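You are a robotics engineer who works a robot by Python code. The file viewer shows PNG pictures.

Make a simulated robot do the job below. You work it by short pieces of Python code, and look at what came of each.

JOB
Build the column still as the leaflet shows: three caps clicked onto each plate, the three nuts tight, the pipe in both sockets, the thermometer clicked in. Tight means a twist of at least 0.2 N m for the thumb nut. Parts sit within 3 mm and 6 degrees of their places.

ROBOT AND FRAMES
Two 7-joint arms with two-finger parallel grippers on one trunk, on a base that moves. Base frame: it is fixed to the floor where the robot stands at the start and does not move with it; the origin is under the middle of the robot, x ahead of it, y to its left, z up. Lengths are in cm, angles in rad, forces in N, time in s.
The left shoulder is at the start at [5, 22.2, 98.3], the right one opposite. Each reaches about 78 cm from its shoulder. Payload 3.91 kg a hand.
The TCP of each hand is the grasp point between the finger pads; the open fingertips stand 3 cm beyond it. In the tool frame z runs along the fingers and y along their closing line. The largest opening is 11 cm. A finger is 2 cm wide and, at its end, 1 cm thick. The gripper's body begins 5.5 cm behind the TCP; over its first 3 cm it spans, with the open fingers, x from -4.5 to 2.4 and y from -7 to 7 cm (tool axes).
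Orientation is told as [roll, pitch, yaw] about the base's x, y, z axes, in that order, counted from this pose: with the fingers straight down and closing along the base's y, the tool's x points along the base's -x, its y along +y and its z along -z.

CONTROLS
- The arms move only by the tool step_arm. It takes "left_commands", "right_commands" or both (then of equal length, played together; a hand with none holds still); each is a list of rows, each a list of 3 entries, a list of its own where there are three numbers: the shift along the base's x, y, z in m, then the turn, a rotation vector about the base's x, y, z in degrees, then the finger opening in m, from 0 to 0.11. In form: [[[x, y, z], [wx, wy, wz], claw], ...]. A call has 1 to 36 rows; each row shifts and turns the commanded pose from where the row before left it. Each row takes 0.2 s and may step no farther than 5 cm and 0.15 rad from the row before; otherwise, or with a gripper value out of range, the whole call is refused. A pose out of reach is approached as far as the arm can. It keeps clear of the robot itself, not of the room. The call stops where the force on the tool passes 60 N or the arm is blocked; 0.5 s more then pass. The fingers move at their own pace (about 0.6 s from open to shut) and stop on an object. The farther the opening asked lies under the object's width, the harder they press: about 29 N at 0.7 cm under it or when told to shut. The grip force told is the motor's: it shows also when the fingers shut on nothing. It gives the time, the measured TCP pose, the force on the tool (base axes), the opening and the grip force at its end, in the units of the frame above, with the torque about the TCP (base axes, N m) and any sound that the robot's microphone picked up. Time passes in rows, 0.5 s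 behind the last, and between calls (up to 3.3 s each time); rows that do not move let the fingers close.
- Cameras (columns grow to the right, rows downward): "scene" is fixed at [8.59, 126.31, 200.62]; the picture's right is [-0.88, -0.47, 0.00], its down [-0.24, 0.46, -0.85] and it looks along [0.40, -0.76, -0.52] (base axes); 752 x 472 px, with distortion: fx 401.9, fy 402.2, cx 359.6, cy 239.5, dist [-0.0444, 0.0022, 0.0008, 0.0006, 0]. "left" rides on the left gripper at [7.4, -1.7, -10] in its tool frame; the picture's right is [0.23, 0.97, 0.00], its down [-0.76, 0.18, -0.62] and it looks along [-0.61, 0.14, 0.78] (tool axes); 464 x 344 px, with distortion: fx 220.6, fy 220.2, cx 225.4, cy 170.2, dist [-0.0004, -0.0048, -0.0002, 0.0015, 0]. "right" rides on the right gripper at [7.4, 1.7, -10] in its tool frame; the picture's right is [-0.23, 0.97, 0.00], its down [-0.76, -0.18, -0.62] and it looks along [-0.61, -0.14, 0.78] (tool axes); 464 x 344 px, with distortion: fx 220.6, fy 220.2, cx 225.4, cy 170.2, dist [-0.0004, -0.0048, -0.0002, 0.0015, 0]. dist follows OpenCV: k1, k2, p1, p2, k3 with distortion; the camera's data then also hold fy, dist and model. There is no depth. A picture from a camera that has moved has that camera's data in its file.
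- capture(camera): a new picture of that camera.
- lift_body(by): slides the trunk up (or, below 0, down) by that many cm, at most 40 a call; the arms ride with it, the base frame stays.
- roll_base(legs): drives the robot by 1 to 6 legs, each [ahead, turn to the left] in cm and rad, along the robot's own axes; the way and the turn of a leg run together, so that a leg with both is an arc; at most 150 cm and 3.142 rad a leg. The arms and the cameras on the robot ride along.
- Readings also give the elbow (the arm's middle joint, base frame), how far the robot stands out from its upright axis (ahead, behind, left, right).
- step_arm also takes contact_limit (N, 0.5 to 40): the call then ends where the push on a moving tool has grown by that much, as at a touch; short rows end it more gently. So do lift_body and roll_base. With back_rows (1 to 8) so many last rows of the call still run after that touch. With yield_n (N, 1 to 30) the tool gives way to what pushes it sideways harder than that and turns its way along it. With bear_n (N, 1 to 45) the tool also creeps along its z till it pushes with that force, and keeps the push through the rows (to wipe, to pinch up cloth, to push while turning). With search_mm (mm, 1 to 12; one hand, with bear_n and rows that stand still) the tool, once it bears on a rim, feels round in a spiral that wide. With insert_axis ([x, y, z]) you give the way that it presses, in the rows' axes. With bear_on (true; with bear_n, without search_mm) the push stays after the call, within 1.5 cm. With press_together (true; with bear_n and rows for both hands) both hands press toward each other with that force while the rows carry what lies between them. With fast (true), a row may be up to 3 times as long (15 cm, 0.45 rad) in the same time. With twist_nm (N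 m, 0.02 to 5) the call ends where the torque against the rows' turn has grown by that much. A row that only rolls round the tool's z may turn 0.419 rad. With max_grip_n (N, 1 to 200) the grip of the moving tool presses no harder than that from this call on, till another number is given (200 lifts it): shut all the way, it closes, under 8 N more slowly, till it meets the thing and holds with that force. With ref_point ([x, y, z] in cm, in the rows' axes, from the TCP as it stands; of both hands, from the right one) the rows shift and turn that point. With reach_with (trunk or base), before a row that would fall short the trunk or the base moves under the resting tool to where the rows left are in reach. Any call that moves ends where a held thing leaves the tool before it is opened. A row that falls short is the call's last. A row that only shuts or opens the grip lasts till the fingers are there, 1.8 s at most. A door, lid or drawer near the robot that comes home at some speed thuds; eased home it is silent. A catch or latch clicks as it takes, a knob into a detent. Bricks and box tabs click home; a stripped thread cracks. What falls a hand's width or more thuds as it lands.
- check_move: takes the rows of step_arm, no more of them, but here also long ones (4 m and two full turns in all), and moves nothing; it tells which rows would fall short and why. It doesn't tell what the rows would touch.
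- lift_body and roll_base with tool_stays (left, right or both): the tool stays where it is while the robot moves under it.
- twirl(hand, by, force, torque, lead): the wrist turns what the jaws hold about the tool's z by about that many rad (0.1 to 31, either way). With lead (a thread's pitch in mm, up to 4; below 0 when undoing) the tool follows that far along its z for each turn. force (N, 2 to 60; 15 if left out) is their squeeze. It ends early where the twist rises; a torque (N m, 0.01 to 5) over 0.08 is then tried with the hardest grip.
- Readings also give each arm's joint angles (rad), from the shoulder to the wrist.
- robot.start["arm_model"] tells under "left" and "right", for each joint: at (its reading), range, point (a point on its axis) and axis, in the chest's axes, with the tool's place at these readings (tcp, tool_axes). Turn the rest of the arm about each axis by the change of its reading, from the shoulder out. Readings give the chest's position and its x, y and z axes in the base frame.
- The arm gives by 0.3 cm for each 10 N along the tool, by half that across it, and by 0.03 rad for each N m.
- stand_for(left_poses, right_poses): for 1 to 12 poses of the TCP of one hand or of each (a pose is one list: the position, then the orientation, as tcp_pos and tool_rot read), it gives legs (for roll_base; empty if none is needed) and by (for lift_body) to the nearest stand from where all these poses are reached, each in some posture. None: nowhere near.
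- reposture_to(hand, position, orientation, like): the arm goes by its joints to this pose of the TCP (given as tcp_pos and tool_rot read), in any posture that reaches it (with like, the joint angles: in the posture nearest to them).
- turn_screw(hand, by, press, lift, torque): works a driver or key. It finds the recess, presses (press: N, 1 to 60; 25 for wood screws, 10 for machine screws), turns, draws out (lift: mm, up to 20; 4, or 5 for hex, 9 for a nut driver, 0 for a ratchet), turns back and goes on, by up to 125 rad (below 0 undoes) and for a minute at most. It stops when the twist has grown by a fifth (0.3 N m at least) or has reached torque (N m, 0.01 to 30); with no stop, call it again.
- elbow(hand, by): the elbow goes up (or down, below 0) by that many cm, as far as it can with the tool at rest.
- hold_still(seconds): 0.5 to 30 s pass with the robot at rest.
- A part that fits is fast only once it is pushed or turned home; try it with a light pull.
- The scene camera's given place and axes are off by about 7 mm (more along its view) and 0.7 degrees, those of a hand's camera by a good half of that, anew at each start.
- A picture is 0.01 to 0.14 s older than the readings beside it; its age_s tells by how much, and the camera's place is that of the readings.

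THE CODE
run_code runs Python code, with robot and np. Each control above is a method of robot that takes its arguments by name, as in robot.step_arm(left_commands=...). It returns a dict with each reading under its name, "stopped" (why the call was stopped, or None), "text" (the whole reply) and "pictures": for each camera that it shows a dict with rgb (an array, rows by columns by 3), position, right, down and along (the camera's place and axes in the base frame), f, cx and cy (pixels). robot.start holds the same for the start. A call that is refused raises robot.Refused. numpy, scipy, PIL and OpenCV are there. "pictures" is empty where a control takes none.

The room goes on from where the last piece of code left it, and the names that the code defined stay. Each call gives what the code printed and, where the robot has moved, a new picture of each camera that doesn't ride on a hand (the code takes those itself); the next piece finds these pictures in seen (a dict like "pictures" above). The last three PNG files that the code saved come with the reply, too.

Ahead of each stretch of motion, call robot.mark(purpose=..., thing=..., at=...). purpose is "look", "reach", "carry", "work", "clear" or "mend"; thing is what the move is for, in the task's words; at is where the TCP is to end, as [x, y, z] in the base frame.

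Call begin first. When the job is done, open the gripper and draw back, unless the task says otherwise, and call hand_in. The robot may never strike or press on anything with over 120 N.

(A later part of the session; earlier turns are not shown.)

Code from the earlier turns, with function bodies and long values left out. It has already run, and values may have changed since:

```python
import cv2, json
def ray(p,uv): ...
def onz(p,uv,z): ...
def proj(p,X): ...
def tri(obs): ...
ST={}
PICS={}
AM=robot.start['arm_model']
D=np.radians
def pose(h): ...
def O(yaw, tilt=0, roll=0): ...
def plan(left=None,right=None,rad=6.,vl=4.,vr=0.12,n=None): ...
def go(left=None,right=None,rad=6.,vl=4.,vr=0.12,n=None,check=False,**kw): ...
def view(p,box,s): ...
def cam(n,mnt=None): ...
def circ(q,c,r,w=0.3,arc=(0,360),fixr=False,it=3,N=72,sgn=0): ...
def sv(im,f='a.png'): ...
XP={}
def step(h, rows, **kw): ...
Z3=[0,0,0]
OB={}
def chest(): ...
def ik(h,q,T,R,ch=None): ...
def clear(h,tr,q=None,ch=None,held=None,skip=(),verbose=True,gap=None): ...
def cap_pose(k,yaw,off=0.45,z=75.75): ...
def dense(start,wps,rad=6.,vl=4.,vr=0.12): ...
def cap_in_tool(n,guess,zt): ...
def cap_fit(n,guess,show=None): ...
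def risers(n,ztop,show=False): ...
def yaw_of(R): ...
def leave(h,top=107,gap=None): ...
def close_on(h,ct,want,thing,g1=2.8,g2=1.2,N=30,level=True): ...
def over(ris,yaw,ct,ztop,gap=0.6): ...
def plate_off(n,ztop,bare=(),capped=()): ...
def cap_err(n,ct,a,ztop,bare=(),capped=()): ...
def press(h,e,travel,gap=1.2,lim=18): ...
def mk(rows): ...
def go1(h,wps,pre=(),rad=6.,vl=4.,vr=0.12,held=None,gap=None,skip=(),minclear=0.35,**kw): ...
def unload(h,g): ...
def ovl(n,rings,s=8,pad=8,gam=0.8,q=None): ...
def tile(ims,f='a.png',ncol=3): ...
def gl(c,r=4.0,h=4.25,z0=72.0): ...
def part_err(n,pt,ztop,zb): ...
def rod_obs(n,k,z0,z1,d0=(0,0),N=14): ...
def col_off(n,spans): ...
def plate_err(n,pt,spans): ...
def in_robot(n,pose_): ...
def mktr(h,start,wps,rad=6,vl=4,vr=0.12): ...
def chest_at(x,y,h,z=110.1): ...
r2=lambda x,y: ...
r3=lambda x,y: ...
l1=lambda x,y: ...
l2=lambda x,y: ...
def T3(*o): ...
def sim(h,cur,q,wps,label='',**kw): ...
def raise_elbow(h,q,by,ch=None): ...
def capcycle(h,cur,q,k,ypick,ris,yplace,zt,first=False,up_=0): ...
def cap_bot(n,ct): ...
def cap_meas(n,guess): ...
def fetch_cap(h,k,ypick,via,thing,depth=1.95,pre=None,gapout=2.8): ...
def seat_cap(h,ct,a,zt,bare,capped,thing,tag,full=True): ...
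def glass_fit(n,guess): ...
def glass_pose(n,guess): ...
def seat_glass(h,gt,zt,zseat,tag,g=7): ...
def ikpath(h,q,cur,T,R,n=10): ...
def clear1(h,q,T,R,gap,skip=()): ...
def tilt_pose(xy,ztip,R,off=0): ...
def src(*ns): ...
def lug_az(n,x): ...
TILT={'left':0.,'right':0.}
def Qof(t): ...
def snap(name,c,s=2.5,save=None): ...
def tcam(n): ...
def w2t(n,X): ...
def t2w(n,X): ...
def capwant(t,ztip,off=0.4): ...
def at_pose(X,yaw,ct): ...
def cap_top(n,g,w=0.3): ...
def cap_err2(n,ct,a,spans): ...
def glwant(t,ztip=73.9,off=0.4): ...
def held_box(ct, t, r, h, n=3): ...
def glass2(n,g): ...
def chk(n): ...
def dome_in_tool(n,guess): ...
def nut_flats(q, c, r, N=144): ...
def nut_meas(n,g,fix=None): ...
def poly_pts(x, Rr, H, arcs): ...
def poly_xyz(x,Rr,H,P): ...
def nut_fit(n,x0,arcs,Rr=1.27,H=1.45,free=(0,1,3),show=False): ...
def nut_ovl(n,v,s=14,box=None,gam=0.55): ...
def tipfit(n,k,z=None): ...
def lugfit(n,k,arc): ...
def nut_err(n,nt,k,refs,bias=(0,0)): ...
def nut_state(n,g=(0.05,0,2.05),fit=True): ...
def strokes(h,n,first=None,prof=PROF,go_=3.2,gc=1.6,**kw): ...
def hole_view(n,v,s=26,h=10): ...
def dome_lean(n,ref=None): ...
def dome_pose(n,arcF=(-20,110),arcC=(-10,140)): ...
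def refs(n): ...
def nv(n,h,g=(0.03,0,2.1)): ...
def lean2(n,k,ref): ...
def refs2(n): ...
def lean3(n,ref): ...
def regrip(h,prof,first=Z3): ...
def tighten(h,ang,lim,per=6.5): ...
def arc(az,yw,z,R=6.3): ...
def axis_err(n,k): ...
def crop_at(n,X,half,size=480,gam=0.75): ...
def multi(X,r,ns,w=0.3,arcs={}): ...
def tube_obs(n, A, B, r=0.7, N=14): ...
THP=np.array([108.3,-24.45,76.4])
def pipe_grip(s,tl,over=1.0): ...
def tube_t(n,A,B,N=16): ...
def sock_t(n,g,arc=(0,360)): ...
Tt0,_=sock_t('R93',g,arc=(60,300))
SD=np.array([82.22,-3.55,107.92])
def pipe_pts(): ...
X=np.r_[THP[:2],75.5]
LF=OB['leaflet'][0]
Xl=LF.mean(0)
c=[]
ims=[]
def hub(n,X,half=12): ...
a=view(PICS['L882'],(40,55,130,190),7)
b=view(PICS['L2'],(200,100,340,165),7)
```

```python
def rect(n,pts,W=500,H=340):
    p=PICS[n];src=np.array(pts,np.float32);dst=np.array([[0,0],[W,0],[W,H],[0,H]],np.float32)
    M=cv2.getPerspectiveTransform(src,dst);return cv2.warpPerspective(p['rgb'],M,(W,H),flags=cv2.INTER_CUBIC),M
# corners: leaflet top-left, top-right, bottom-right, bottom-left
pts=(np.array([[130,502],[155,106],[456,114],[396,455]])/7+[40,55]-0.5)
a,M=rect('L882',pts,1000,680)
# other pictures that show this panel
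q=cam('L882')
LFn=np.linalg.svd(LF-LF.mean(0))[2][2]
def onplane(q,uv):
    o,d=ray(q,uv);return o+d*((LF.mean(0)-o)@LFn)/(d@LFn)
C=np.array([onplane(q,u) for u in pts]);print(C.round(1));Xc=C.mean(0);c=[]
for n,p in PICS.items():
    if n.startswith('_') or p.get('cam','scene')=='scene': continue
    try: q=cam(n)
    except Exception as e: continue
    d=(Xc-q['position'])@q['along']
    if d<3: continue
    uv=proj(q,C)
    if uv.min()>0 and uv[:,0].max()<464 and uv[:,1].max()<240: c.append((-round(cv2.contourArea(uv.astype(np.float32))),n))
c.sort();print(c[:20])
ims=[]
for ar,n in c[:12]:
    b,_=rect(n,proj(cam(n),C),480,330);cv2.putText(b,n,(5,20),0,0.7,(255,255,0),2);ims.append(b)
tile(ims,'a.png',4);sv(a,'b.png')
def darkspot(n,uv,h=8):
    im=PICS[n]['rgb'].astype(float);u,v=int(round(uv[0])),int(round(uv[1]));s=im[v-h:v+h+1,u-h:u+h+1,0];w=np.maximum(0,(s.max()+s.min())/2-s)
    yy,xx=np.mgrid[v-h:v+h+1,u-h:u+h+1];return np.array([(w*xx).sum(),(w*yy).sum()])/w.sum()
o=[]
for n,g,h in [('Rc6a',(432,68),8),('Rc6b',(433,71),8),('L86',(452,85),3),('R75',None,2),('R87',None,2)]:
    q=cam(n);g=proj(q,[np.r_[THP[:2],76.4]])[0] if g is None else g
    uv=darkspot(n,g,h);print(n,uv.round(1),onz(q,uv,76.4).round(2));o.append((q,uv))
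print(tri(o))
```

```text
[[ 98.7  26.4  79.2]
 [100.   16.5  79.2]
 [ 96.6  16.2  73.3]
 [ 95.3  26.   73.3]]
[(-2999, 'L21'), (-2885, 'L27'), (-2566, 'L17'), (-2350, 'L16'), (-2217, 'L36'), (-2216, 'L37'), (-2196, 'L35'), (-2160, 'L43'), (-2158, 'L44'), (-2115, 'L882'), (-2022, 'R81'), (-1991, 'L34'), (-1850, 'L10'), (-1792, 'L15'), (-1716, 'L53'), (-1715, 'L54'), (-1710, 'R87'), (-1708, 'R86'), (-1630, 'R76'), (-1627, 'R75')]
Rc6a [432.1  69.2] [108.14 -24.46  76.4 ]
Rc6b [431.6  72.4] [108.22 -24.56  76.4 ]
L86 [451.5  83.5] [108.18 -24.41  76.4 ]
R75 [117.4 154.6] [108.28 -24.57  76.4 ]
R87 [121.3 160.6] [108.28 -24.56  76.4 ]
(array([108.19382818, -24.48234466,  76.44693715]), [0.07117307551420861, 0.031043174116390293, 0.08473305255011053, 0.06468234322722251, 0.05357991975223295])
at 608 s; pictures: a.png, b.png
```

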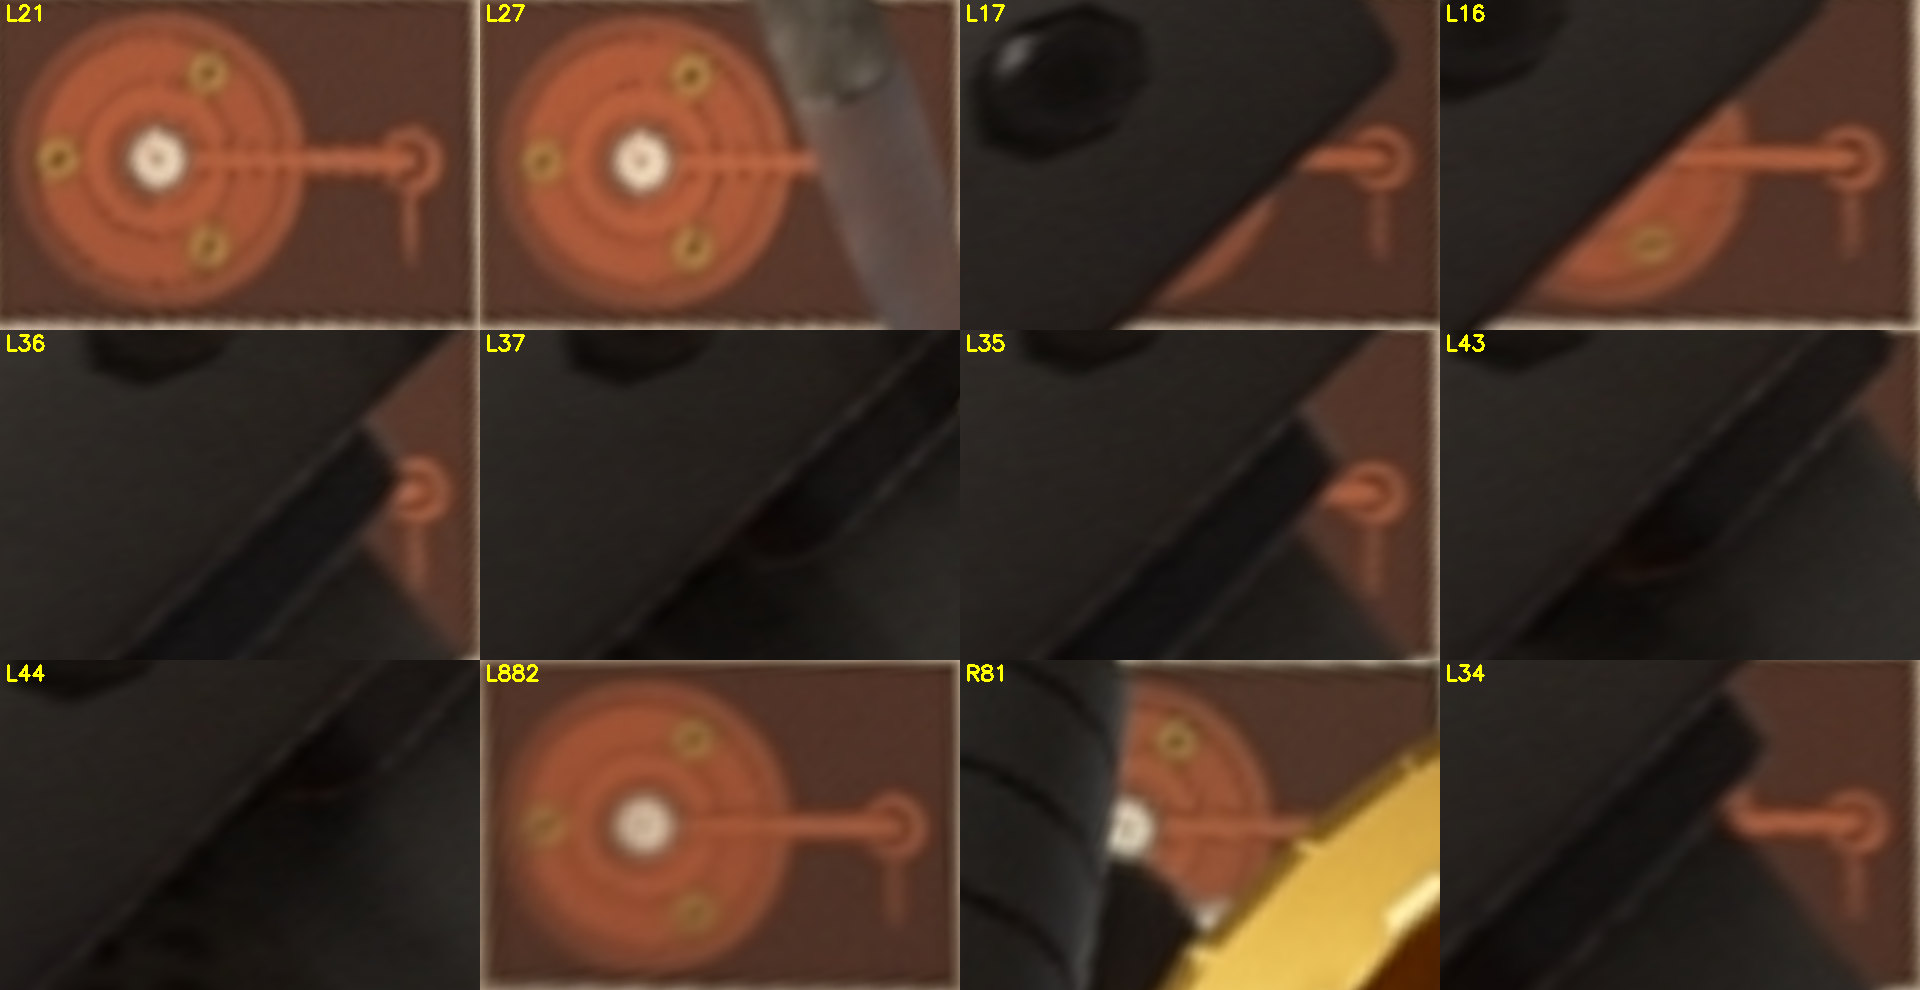

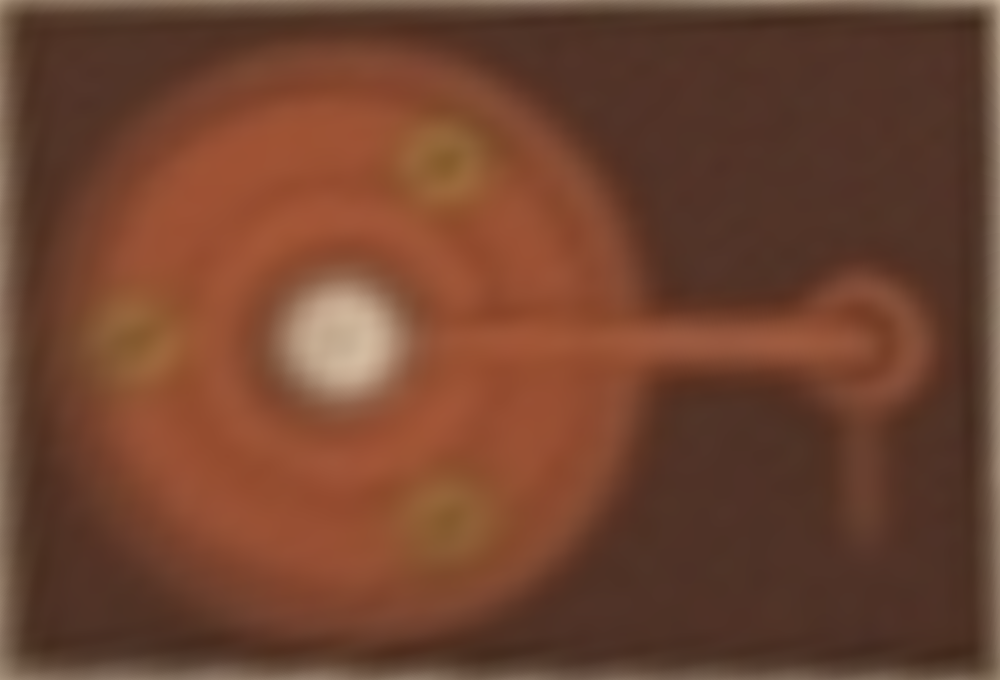

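```python
THP=np.array([108.22,-24.49,76.45])
d=np.array([np.cos(D(-82.5)),np.sin(D(-82.5)),0])
OB['pipe']=(np.array([[82.2,-3.53,z] for z in np.arange(108,113.1,0.5)]+[np.array([82.2,-3.53,111.05])+d*s for s in np.arange(0,15.1,0.7)]+[np.array([82.2,-3.53,z])+15*d for z in np.arange(108,111,0.5)]),0.75)
print(AM['right']['range'])
T,R=pose('right');q0=np.array(ST['right_joint angles']);cur=(T,R,2.5)
for yaw,tl in [(-83,-35),(-83,-20),(-60,-20),(-60,0),(-45,0),(-30,0),(-15,0),(-30,15)]:
    Rr=O(yaw,tl);zc=0.9 if tl==0 else 0.3
    G=THP+[0,0,-0.7]-Rr[:,2]*1.6;P_=np.array([82.2,-3.52,116.3-0.7])-Rr[:,2]*1.6
    print('==',yaw,tl,G.round(1))
    w1=[(T-R[:,2]*5,R,4),((98,-16,116),R,5),(G+[-1,0,16],Rr,6),(G+[0,0,5],Rr,6),(G,Rr,6)]
    c,q=sim('right',cur,q0,w1,'pick',skip=('table',))
    w2=[(G+[0,0,8],Rr,3.8),((104,-16,110),Rr,3.8),((95,-6,121),Rr,3.8),(P_+[0,0,5],Rr,3.8),(P_,Rr,3.8)]
    c,q=sim('right',c,q,w2,'place',skip=('table','thermo'))
```

```text
[[-1.15192, 2.96706], [-0.40143, 2.56563], [-2.56563, 2.56563], [0.03491, 2.51327], [-2.86234, 2.86234], [-2.00713, 2.00713], [-3.00197, 3.00197]]
== -83 -35 [108.3 -25.4  77.1]
pick 18 right clear {'pipe': (0.4, 0), 'rack': (0.7, 17), 'thermo': (1.0, 16), 'domeon': (4.7, 0), 'cond/arm': (5.3, 17)} ikerr 0.0084 q [ 1.23  0.31 -1.14  0.12 -1.33  1.47 -1.92] elbow [ 81.8 -31.3 101.5]
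place 20 right clear {'rack': (0.7, 0), 'pipe': (1.3, 19), 'pipe/arm': (3.1, 8), 'cond/arm': (3.6, 6)} ikerr 0.1927 q [ 2.2  -0.21 -2.55  0.03  0.2   1.94 -1.02] elbow [ 77.1 -17.  126. ]
== -83 -20 [108.3 -25.   77.3]
pick 18 right clear {'pipe': (0.4, 0), 'rack': (0.7, 17), 'thermo': (1.0, 16), 'domeon': (4.7, 0)} ikerr 0.0002 q [ 1.23  0.42 -1.28  0.51 -1.5   1.36 -1.59] elbow [ 81.1 -34.5 101.4]
place 20 right clear {'rack': (0.7, 0), 'pipe': (1.4, 19)} ikerr 0.0002 q [ 1.86  0.42 -1.07  1.7  -1.13  1.78 -0.11] elbow [ 81.1 -34.6 119.1]
== -60 -20 [108.5 -25.   77.3]
pick 18 right clear {'pipe': (0.4, 0), 'rack': (0.5, 17), 'thermo': (1.0, 16), 'cond/arm': (3.6, 15), 'domeon': (4.7, 0), 'pipe/arm': (5.4, 15)} ikerr 0.0149 q [ 1.28  0.26 -1.27  0.21 -1.55  1.51 -2.1 ] elbow [ 82.3 -29.7 102.5]
place 20 right clear {'rack': (0.5, 0), 'pipe': (1.4, 19), 'cond/arm': (2.9, 3), 'pipe/arm': (4.7, 3)} ikerr 0.015 q [ 1.88  0.39 -1.13  1.59 -1.02  1.81 -0.56] elbow [ 81.1 -33.7 119.8]
== -60 0 [108.2 -24.5  77.4]
pick 18 right clear {'pipe': (0.4, 0), 'rack': (0.5, 17), 'thermo': (1.0, 16), 'domeon': (4.7, 0)} ikerr 0.0002 q [ 1.28  0.4  -1.45  0.7  -1.75  1.37 -1.69] elbow [ 81.6 -33.8 102.4]
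place 20 right clear {'rack': (0.5, 0), 'pipe': (1.5, 19)} ikerr 0.0002 q [ 2.17  0.28 -1.44  1.53 -0.99  1.86 -0.61] elbow [ 78.2 -30.6 126.9]
== -45 0 [108.2 -24.5  77.4]
pick 19 right clear {'pipe': (0.4, 0), 'rack': (0.4, 18), 'thermo': (1.0, 18), 'domeon': (4.7, 0)} ikerr 0.0002 q [ 1.28  0.4  -1.44  0.7  -1.76  1.37 -1.95] elbow [ 81.6 -33.8 102.4]
place 20 right clear {'rack': (0.4, 0), 'pipe': (1.5, 19)} ikerr 0.0002 q [ 2.17  0.28 -1.44  1.53 -0.99  1.86 -0.87] elbow [ 78.2 -30.6 126.9]
== -30 0 [108.2 -24.5  77.4]
pick 21 right clear {'pipe': (0.4, 0), 'rack': (0.4, 20), 'thermo': (1.1, 20), 'domeon': (4.7, 0)} ikerr 0.0002 q [ 1.27  0.4  -1.44  0.7  -1.76  1.37 -2.21] elbow [ 81.6 -33.8 102.3]
place 20 right clear {'rack': (0.4, 0), 'pipe': (1.5, 19)} ikerr 0.0002 q [ 2.17  0.28 -1.44  1.53 -0.99  1.86 -1.13] elbow [ 78.2 -30.6 126.9]
== -15 0 [108.2 -24.5  77.4]
pick 23 right clear {'pipe': (0.4, 0), 'rack': (0.4, 22), 'thermo': (1.0, 22), 'domeon': (4.7, 0)} ikerr 0.0002 q [ 1.27  0.4  -1.43  0.7  -1.77  1.38 -2.48] elbow [ 81.5 -33.8 102.3]
place 20 right clear {'rack': (0.4, 0), 'pipe': (1.5, 19)} ikerr 0.0002 q [ 2.17  0.28 -1.44  1.53 -0.99  1.86 -1.4 ] elbow [ 78.2 -30.6 126.9]
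== -30 15 [107.9 -24.3  77.3]
pick 22 right clear {'rack': (0.3, 21), 'pipe': (0.4, 0), 'thermo': (1.1, 21), 'domeon': (4.7, 0)} ikerr 0.0002 q [ 1.27  0.53 -1.54  1.08 -2.    1.25 -1.88] elbow [ 80.4 -37.5 102.5]
place 20 right clear {'rack': (0.3, 0), 'pipe': (1.4, 19)} ikerr 0.0002 q [ 2.21  0.21 -1.43  1.61 -1.15  1.92 -1.06] elbow [ 77.4 -28.8 128.2]
at 608 s; pictures: none, as the robot has not moved
```

```python
robot.mark(purpose='clear',thing='pipe',at=[83.5,-11.5,117.5])
T,R=pose('right')
r=step('right',[([0,0,0.03],Z3,2.6),(Z3,Z3,3.2)])
snap('pp4','right',save=False)
RT=O(-83,0);GT=np.r_[THP[:2],77.45]
robot.mark(purpose='reach',thing='thermometer',at=GT.round(1).tolist())
T,R=pose('right')
wps=[(T+[0,-0.6,3],R,3.8),(T+[2,-1.5,7],R,4.5),((99,-17,116),O(-83,-22),5.5),(GT+[-1,0.5,16],O(-83,-3),5.8),(GT+[0,0,7],RT,5.8),(GT+[0,0,3.5],RT,5.8)]
r=go1('right',wps,skip=('table',),vl=4.0)
TILT['right']=0
snap('th0','right',save='a.png');snap('ps4','scene',save=False)
tile([crop_at('ps4',[83,-10,108],36,800),view(PICS['pp4'],(130,0,350,220),800/220)],'b.png',2)
```

```text
t 609.1 stopped: None
  right [83.12, -10.91, 112.27] [ -0.2  35.2 -82.6] F [0.4, 0.1, -0.3] M [0.01, -0.01, 0.01] gap 3.22 grip 0.0 elb [77.18, -45.27, 112.52] q [1.63, 0.813, -1.009, 1.962, -1.068, 1.524, -0.302]
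  > right joints allow a turn about the tool's z of: [3.491, -2.793]
  > stops so far: 1
  chest [46.39, -5.28, 110.34]
right clear {'pipe': (0.7, 0), 'thermo': (1.9, 17), 'rack': (4.1, 17), 'domeon': (4.8, 0)} ikerr 0.0001 q [ 1.34  0.45 -1.47  0.79 -1.72  1.43 -1.25] elbow [ 81.7 -35.  104.3]
t 613.2 stopped: None
  right [108.29, -24.26, 81.03] [ -0.2   0.  -82.9] F [-0.2, 1.3, 0.5] M [0.0, 0.01, -0.01] gap 5.8 grip 0.0 elb [81.85, -34.95, 104.84] q [1.354, 0.433, -1.504, 0.778, -1.689, 1.415, -1.243]
  > right joints allow a turn about the tool's z of: [4.189, -1.745]
  > stops so far: 1
  chest [46.33, -5.46, 110.48]
at 613 s; pictures: scene, a.png, b.png
```

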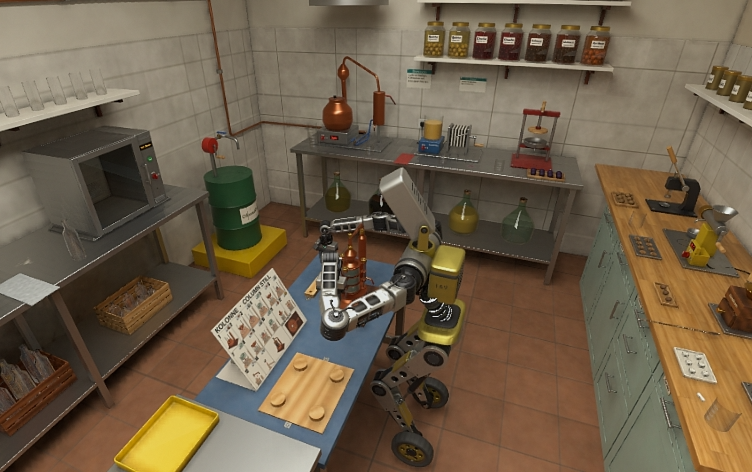

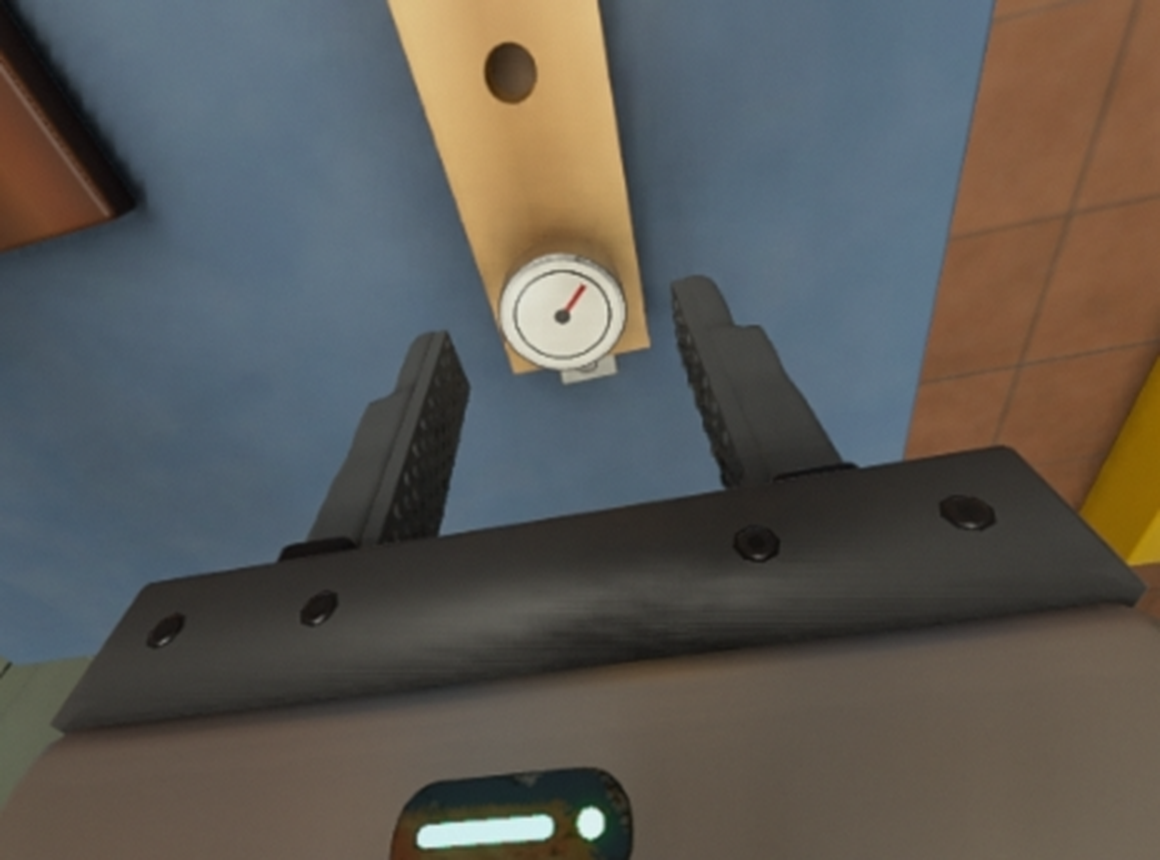

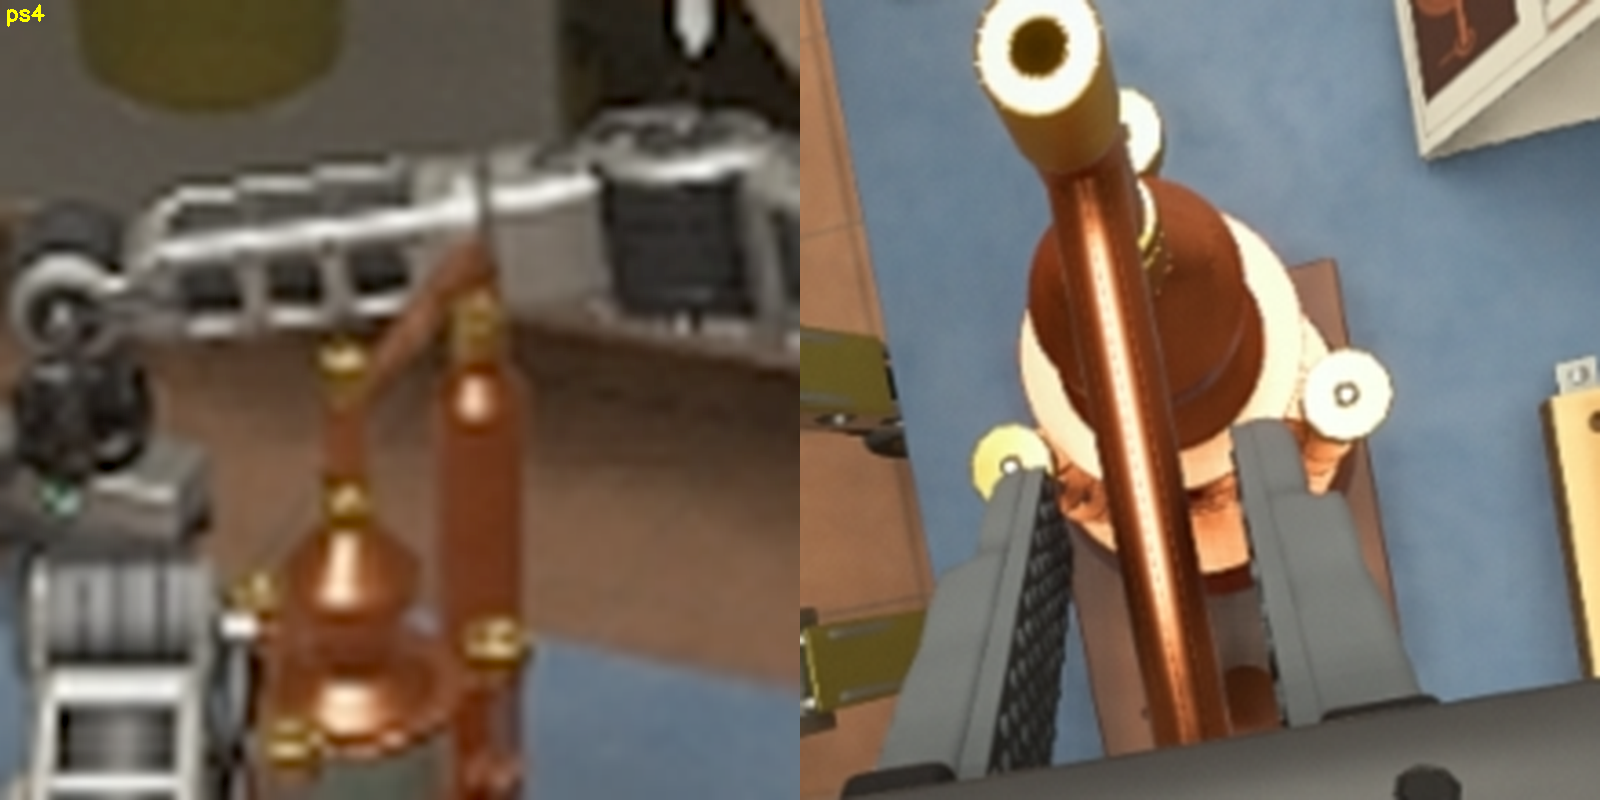

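```python
n='th0';q=cam(n)
uv=darkspot(n,(562/2.5-0.3,316/2.5-0.3),3);print(uv,onz(q,uv,76.45))
print(tri(o+[(q,uv)]))
f=circ(q,onz(q,uv,76.45),1.35,0.2,sgn=1);f1=circ(q,f[0],f[1],0.12,sgn=1);f2=circ(q,f[0],f[1],0.12,sgn=-1);print(f1,f2)
g=circ(q,f[0],1.8,0.25,arc=(170,380));print(g)
h_=circ(q,[107.55,-18.55,73.9],0.63,0.3);print('hole',h_)
sv(ovl(n,[(f[0],f[1]),(g[0],g[1]),(g[0]-[0,0,1.3],g[1],(255,0,255))],s=900,pad=10),'a.png')
print('in hand',w2t(n,f[0]))
t=sock_t('pp4',Tt0,arc=(60,300));print('T after release',t2w('pp4',t[0]))
```

```text
[224.53132075 126.14943396] [108.17397019 -24.49076885  76.45      ]
(array([108.18668459, -24.47787484,  76.45650912]), [0.06933422616909889, 0.03314968513027735, 0.08629559315289655, 0.06452877714812237, 0.053316122713532865, 0.014851195867376507])
(array([108.17070252, -24.50539396,  76.45      ]), np.float64(1.4569912774468101), 0.00664293804748223, array([224.50744006, 126.33145298])) (array([108.17252568, -24.49230288,  76.45      ]), np.float64(1.3413859899752283), 0.005397081008793048, array([224.51398997, 126.16992673]))
(array([108.17181855, -24.46888176,  76.45      ]), np.float64(1.8283226621450506), 0.009131223122248972, array([224.47227526, 125.88555332]))
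hole (array([107.39288507, -18.55686745,  73.9       ]), np.float64(0.6993876743227413), 0.004215206028705952, array([203.77319313,  29.10809938]))
in hand [-0.17368623 -0.08221165  4.56623675]
 T top [ 7.451  0.042 -1.379] 0.842 0.006 bore [ 7.483  0.044 -1.379] 0.395
T after release [ 82.15829367  -3.50619261 113.75346999]
at 613 s; pictures: a.png
```

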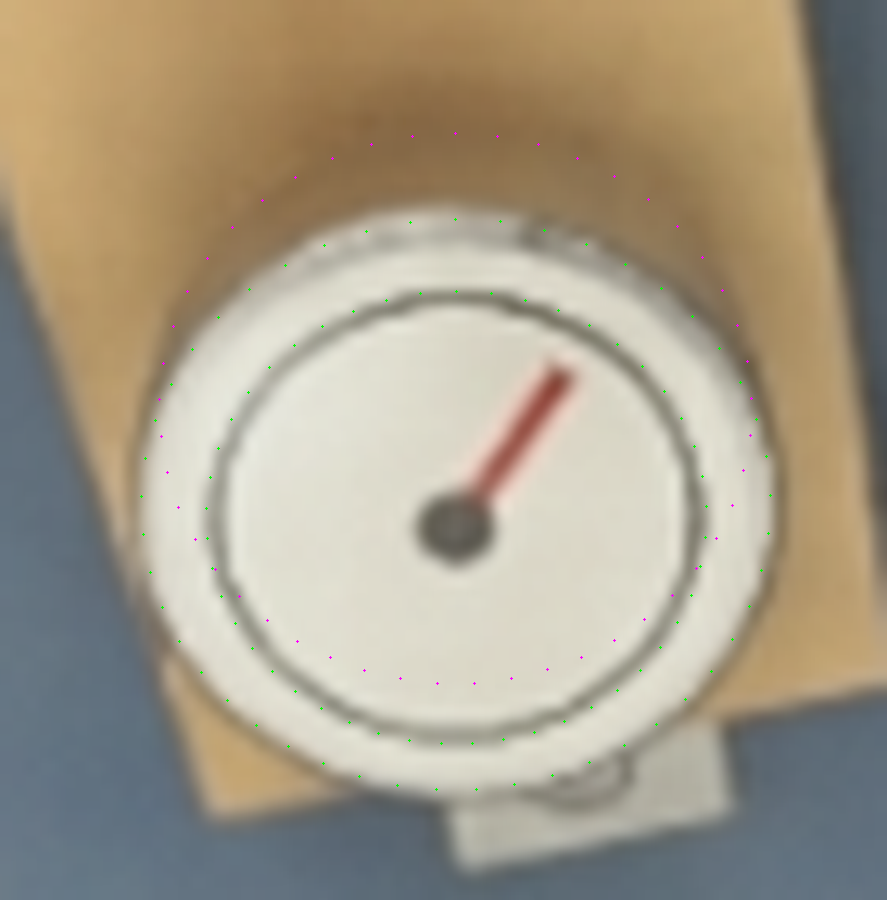

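```python
T,R=pose('right');d=np.r_[108.17-T[0],-24.49-T[1],77.45-T[2]]
w=np.array([0.2,0.3,0.3,0.2]);wl=np.array([0.4,0.4,0.2,0])
rows=[([d[0]*b,d[1]*b,d[2]*a],[0.2*b,0,0],g) for a,b,g in zip(w,wl,[5.6,5.3,5.0,4.7])]+[(Z3,Z3,4.4),(Z3,Z3,2.9),(Z3,Z3,2.9)]
r=step('right',rows,max_grip_n=40)
snap('th1','right',save='a.png')
def dial(n,g):
    q=tcam(n);f=circ(q,g,1.35,0.3,sgn=-1);f=circ(q,f[0],f[1],0.12,sgn=-1);f1=circ(q,f[0],f[1]+0.1,0.12,sgn=1);print(n,'dial',f[0].round(3),round(f[1],3),f1[0].round(3),round(f1[1],3),'w',t2w(n,f[0]).round(2));return (f[0]+f1[0])/2,(f[1]+f1[1])/2
DT0=dial('th1',w2t('th1',[108.17,-24.49,76.45]))
```

```text
t 615.2 stopped: None
  right [108.15, -24.6, 77.39] [ -0.2   0.  -83. ] F [-0.4, -0.1, 0.1] M [-0.01, -0.03, 0.01] gap 3.67 grip 28.8 elb [81.59, -33.87, 103.11] q [1.297, 0.4, -1.513, 0.7, -1.696, 1.349, -1.283]
  > left_mean force: [-0.39, -0.14, 0.27]
  > right_mean force: [0.06, -0.21, -0.14]
  > right joints allow a turn about the tool's z of: [4.189, -1.745]
  > stops so far: 1
  chest [46.33, -5.47, 110.48]
th1 dial [ 0.237 -0.002  0.897] 1.343 [ 0.23  -0.005  0.897] 1.442 w [108.16 -24.39  76.45]
at 615 s; pictures: scene, a.png
```

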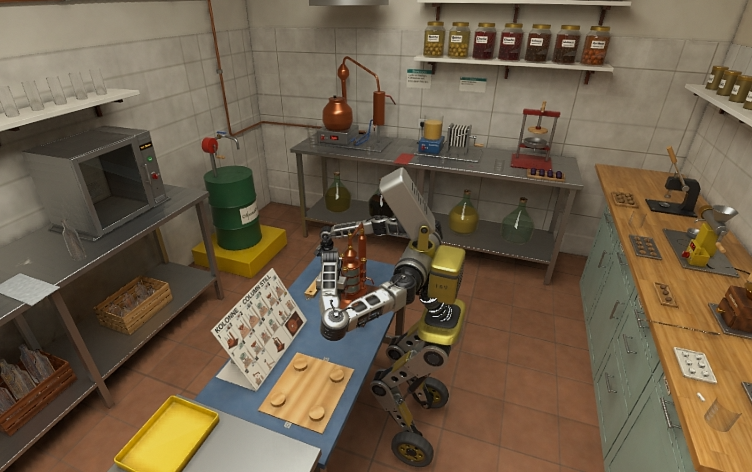

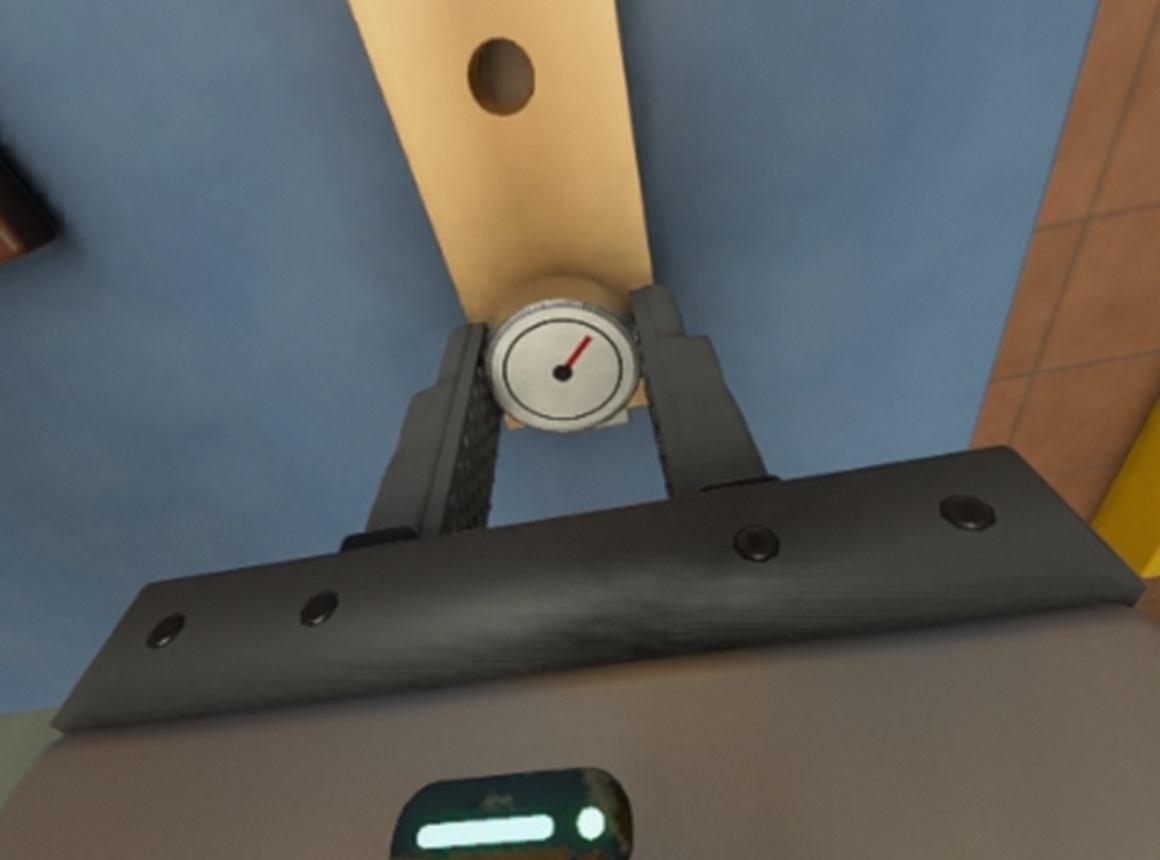

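```python
print('hole',circ(cam('th1'),[107.4,-18.55,73.9],0.7,0.25)[:3])
T,R=pose('right');TT=np.array([82.2,-3.52,113.77])
ct=DT0[0];off=RT@ct
PH=np.r_[TT[:2]-off[:2],120.2];print(PH)
robot.mark(purpose='carry',thing='thermometer',at=[round(PH[0],1),round(PH[1],1),117.1])
HT=held_box(ct,0,1.9,1.3)+[[ct+[-0.35,-0.35,0],ct+[0.35,0.35,4.5]]]
pre=[([0,0,0.4],Z3,2.9),([0,0,0.8],Z3,2.9),([0,0,1.3],Z3,2.9)]
r=step('right',pre,contact_limit=8)
snap('th2','right',save='a.png');dial('th2',ct)
```

```text
hole (array([107.46488665, -18.56478361,  73.9       ]), np.float64(0.7050237789406926), 0.0033511203018727967)
[ 82.23195104  -3.75100916 120.2       ]
t 616.6 stopped: None
  right [108.15, -24.57, 79.82] [ -0.2   0.  -83. ] F [-0.1, 0.0, 0.1] M [0.0, 0.02, 0.0] gap 3.67 grip 28.2 elb [81.87, -34.59, 104.28] q [1.337, 0.433, -1.508, 0.766, -1.691, 1.396, -1.253]
  > right joints allow a turn about the tool's z of: [4.189, -1.745]
  > stops so far: 1
  chest [46.33, -5.47, 110.48]
th2 dial [ 0.237 -0.002  0.897] 1.343 [ 0.23  -0.005  0.897] 1.442 w [108.13 -24.35  78.91]
at 617 s; pictures: scene, a.png
```

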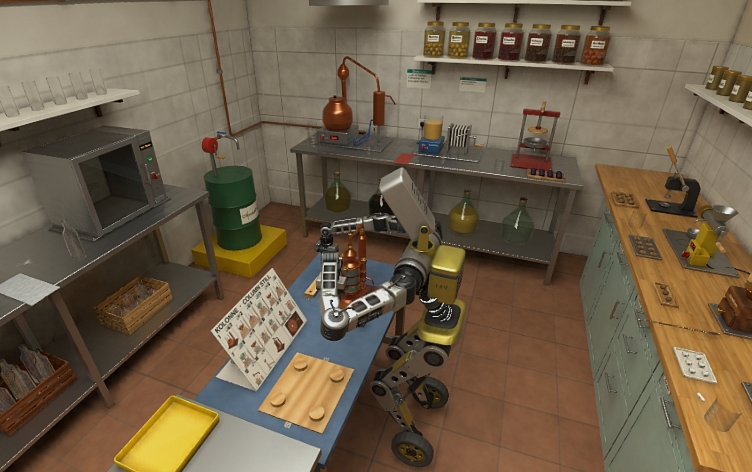

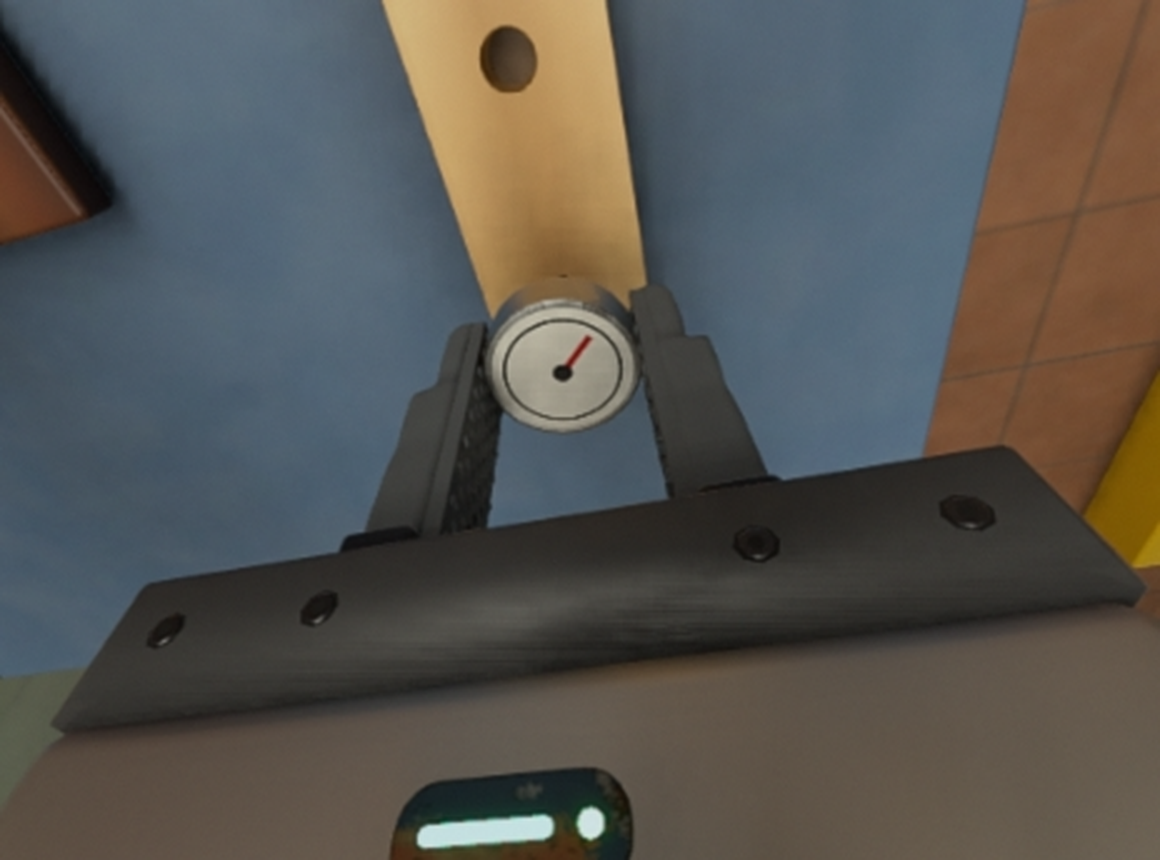

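```python
T,R=pose('right')
wps=[(T+[-0.2,0.2,6],RT,2.9),((103,-17,110),RT,2.9),((92,-7.5,121.3),RT,2.9),(PH+[1.5,-0.5,1.6],RT,2.9),(PH,RT,2.9)]
cur=(T,R,2.9);sim('right',cur,ST['right_joint angles'],wps,'carry',held=HT,skip=('table','thermo','rack'),gap=3.8)
tr=go(right=wps,check=True,vl=3.8)
txt=robot.check_move(**plan(right=wps,vl=3.8)[0])['text']
if 'every row is in reach' in txt:
    r=go1('right',wps,held=HT,skip=('table','thermo','rack'),gap=3.8,vl=3.8)
    snap('th3','right',save='a.png');dial('th3',ct);snap('ps5','scene',save=False);sv(crop_at('ps5',[82,-4,114],26,800),'b.png')
```

```text
carry 18 right clear {'pipe': (1.1, 17)} ikerr 0.0001 q [ 2.2   0.25 -1.4   1.43 -0.97  1.93 -0.24] elbow [ 77.6 -30.  128. ]
19 rows: every row is in reach
right clear {'pipe': (1.1, 18)} ikerr 0.0002 q [ 2.2   0.25 -1.41  1.43 -0.97  1.93 -0.24] elbow [ 77.5 -30.  128.1]
t 620.8 stopped: None
  right [82.08, -3.75, 120.38] [  0.5   0.1 -82.9] F [-0.4, 0.4, -0.9] M [-0.01, -0.03, 0.0] gap 3.67 grip 28.6 elb [74.3, -30.52, 131.77] q [2.4, 0.257, -1.663, 1.44, -0.792, 1.784, -0.358]
  > right joints allow a turn about the tool's z of: [3.84, -2.793]
  > stops so far: 1
  chest [46.49, -5.39, 110.36]
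th3 dial [ 0.241 -0.004  0.897] 1.343 [ 0.234 -0.004  0.897] 1.443 w [ 82.06  -3.53 119.49]
at 621 s; pictures: scene, a.png, b.png
```

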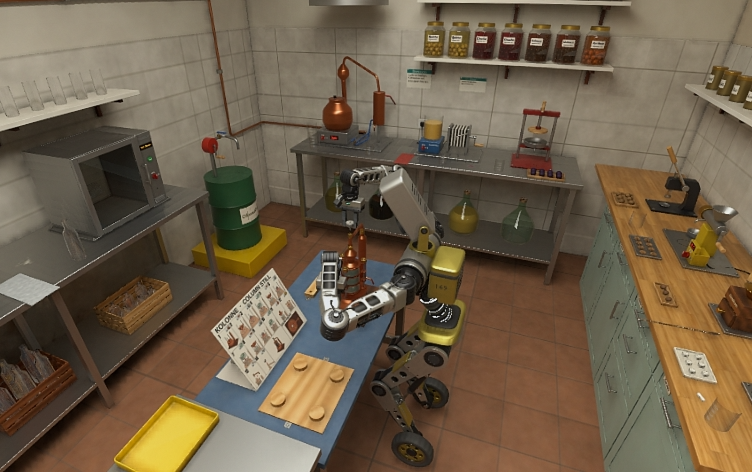

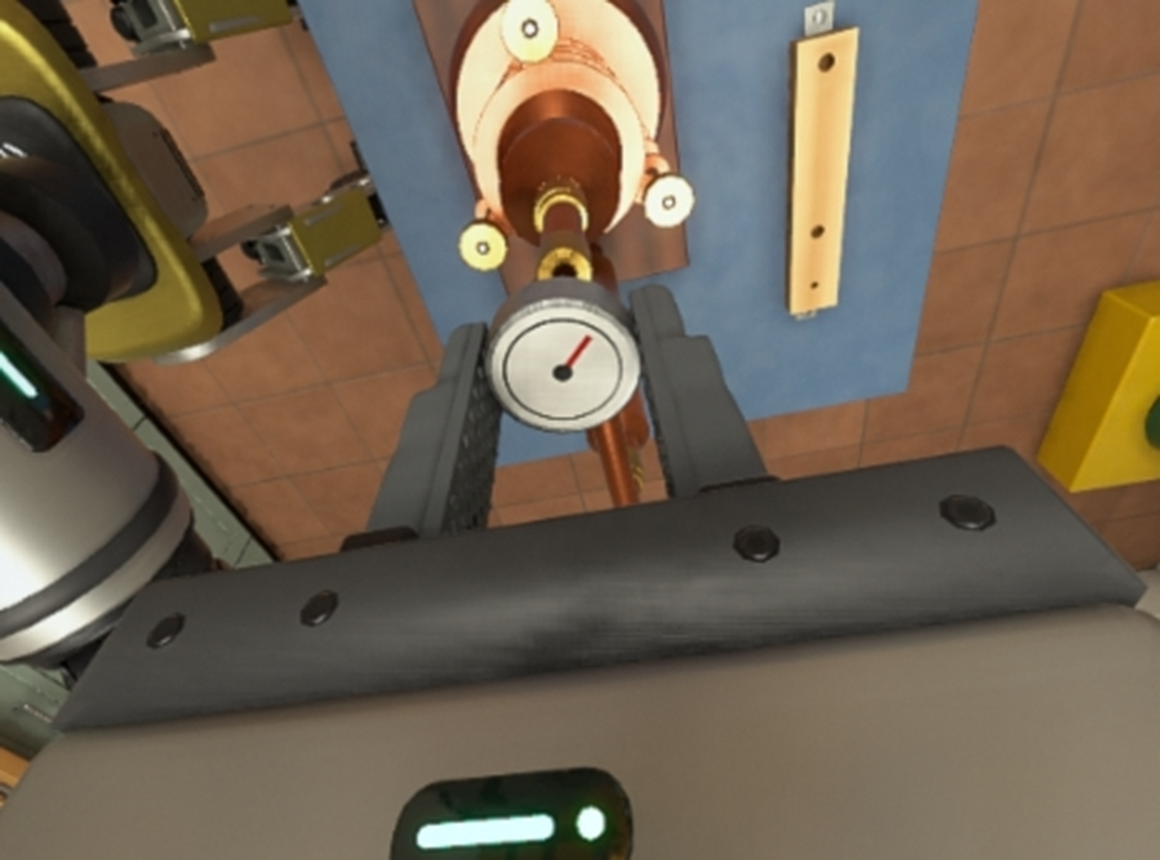

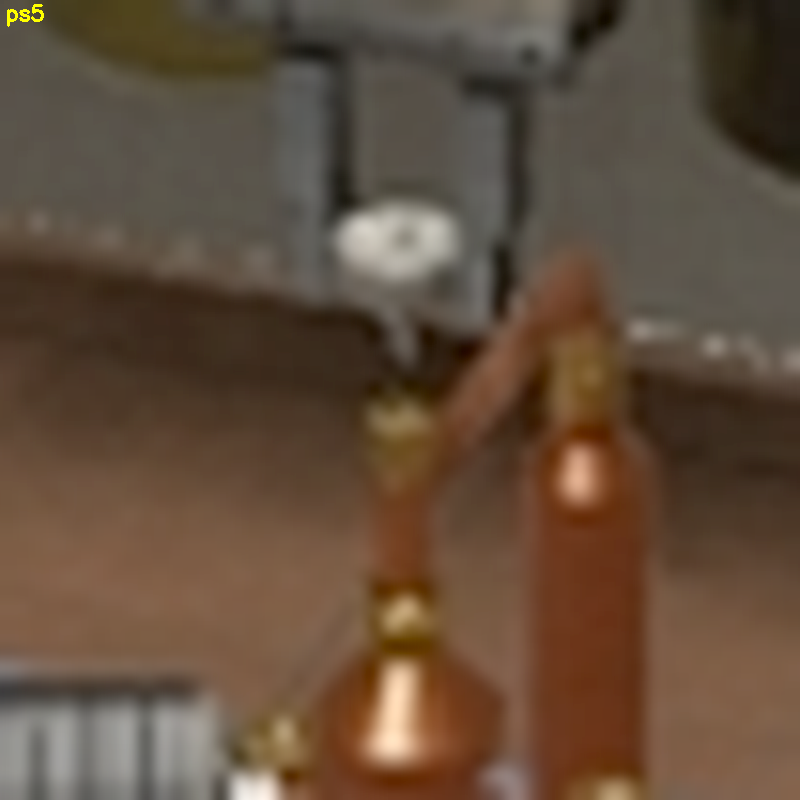

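```python
n='th3';q=cam(n)
for k in ['rt97','rt337','rt217']:
    f=circ(q,XP[k],1.3,0.25);f=circ(q,f[0],f[1],0.12);print(k,(f[0]-XP[k]).round(3),round(f[1],3))
f=circ(q,TT,0.86,0.25,arc=(-10,200),fixr=True);f=circ(q,f[0],0.86,0.12,arc=(-10,200));print('T outer',f)
b=circ(q,f[0],0.39,0.15,arc=(-30,220),sgn=1);print('bore',b)
tip=t2w(n,ct+[0,0,4.4]);print('tip',tip,'dial',t2w(n,ct))
print('bore in hand',w2t(n,b[0]),w2t(n,f[0]),ct)
a=ovl(n,[(f[0],f[1]),(b[0],b[1],(0,255,255)),(tip,0.3,(255,0,255)),(np.array(SD),1.05),(t2w(n,ct+[0,0,1.3]),1.9,(255,0,0))],s=900,pad=8,gam=0.9)
# rack hole seen earlier vs. the stem axis
q2=cam('th2');hh=onz(q2,(563/2.5-0.3,275/2.5-0.3),73.9);print('rack hole edge',hh,w2t('th2',hh))
f3=circ(q,[108.2,-24.5,73.9],0.45,0.3);print('rack holes now',f3[:3],circ(q,[107.45,-18.55,73.9],0.7,0.4)[:3],circ(q,[105.6,-3.6,73.9],0.7,0.4)[:3])
tile([a,view(PICS['th2'],(195,95,255,135),14)],'a.png',2)
```

```text
rt97 [-0.024  0.002  0.   ] 1.234
rt337 [-0.042  0.046  0.   ] 1.294
rt217 [-0.009  0.05   0.   ] 1.282
T outer (array([ 82.20907223,  -3.50372354, 113.77      ]), np.float64(0.8462057782887018), 0.011230863596986641, array([225.41635587, 109.46651735]))
bore (array([ 82.20784079,  -3.51556623, 113.77      ]), np.float64(0.4046017492723929), 0.005754481798200678, array([225.41580261, 109.60843964]))
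tip [ 82.09846885  -3.51899881 115.08744469] dial [ 82.06466795  -3.53457452 119.48728729]
bore in hand [0.21975133 0.09478297 6.61539103] [0.23135258 0.09746139 6.61544242] [ 0.2331811  -0.00355995  0.89714112]
rack hole edge [108.19539067 -24.05811176  73.9       ] [0.51789473 0.11542298 5.90799194]
rack holes now (array([108.29813624, -24.44093785,  73.9       ]), np.float64(0.32089124337931674), 0.0025990278546848293) (array([107.54747736, -18.4817998 ,  73.9       ]), np.float64(0.625488472432013), 0.019795830294584156) (array([105.65034093,  -3.54208918,  73.9       ]), np.float64(0.6681919624056056), 0.018289368171985287)
at 621 s; pictures: a.png
```

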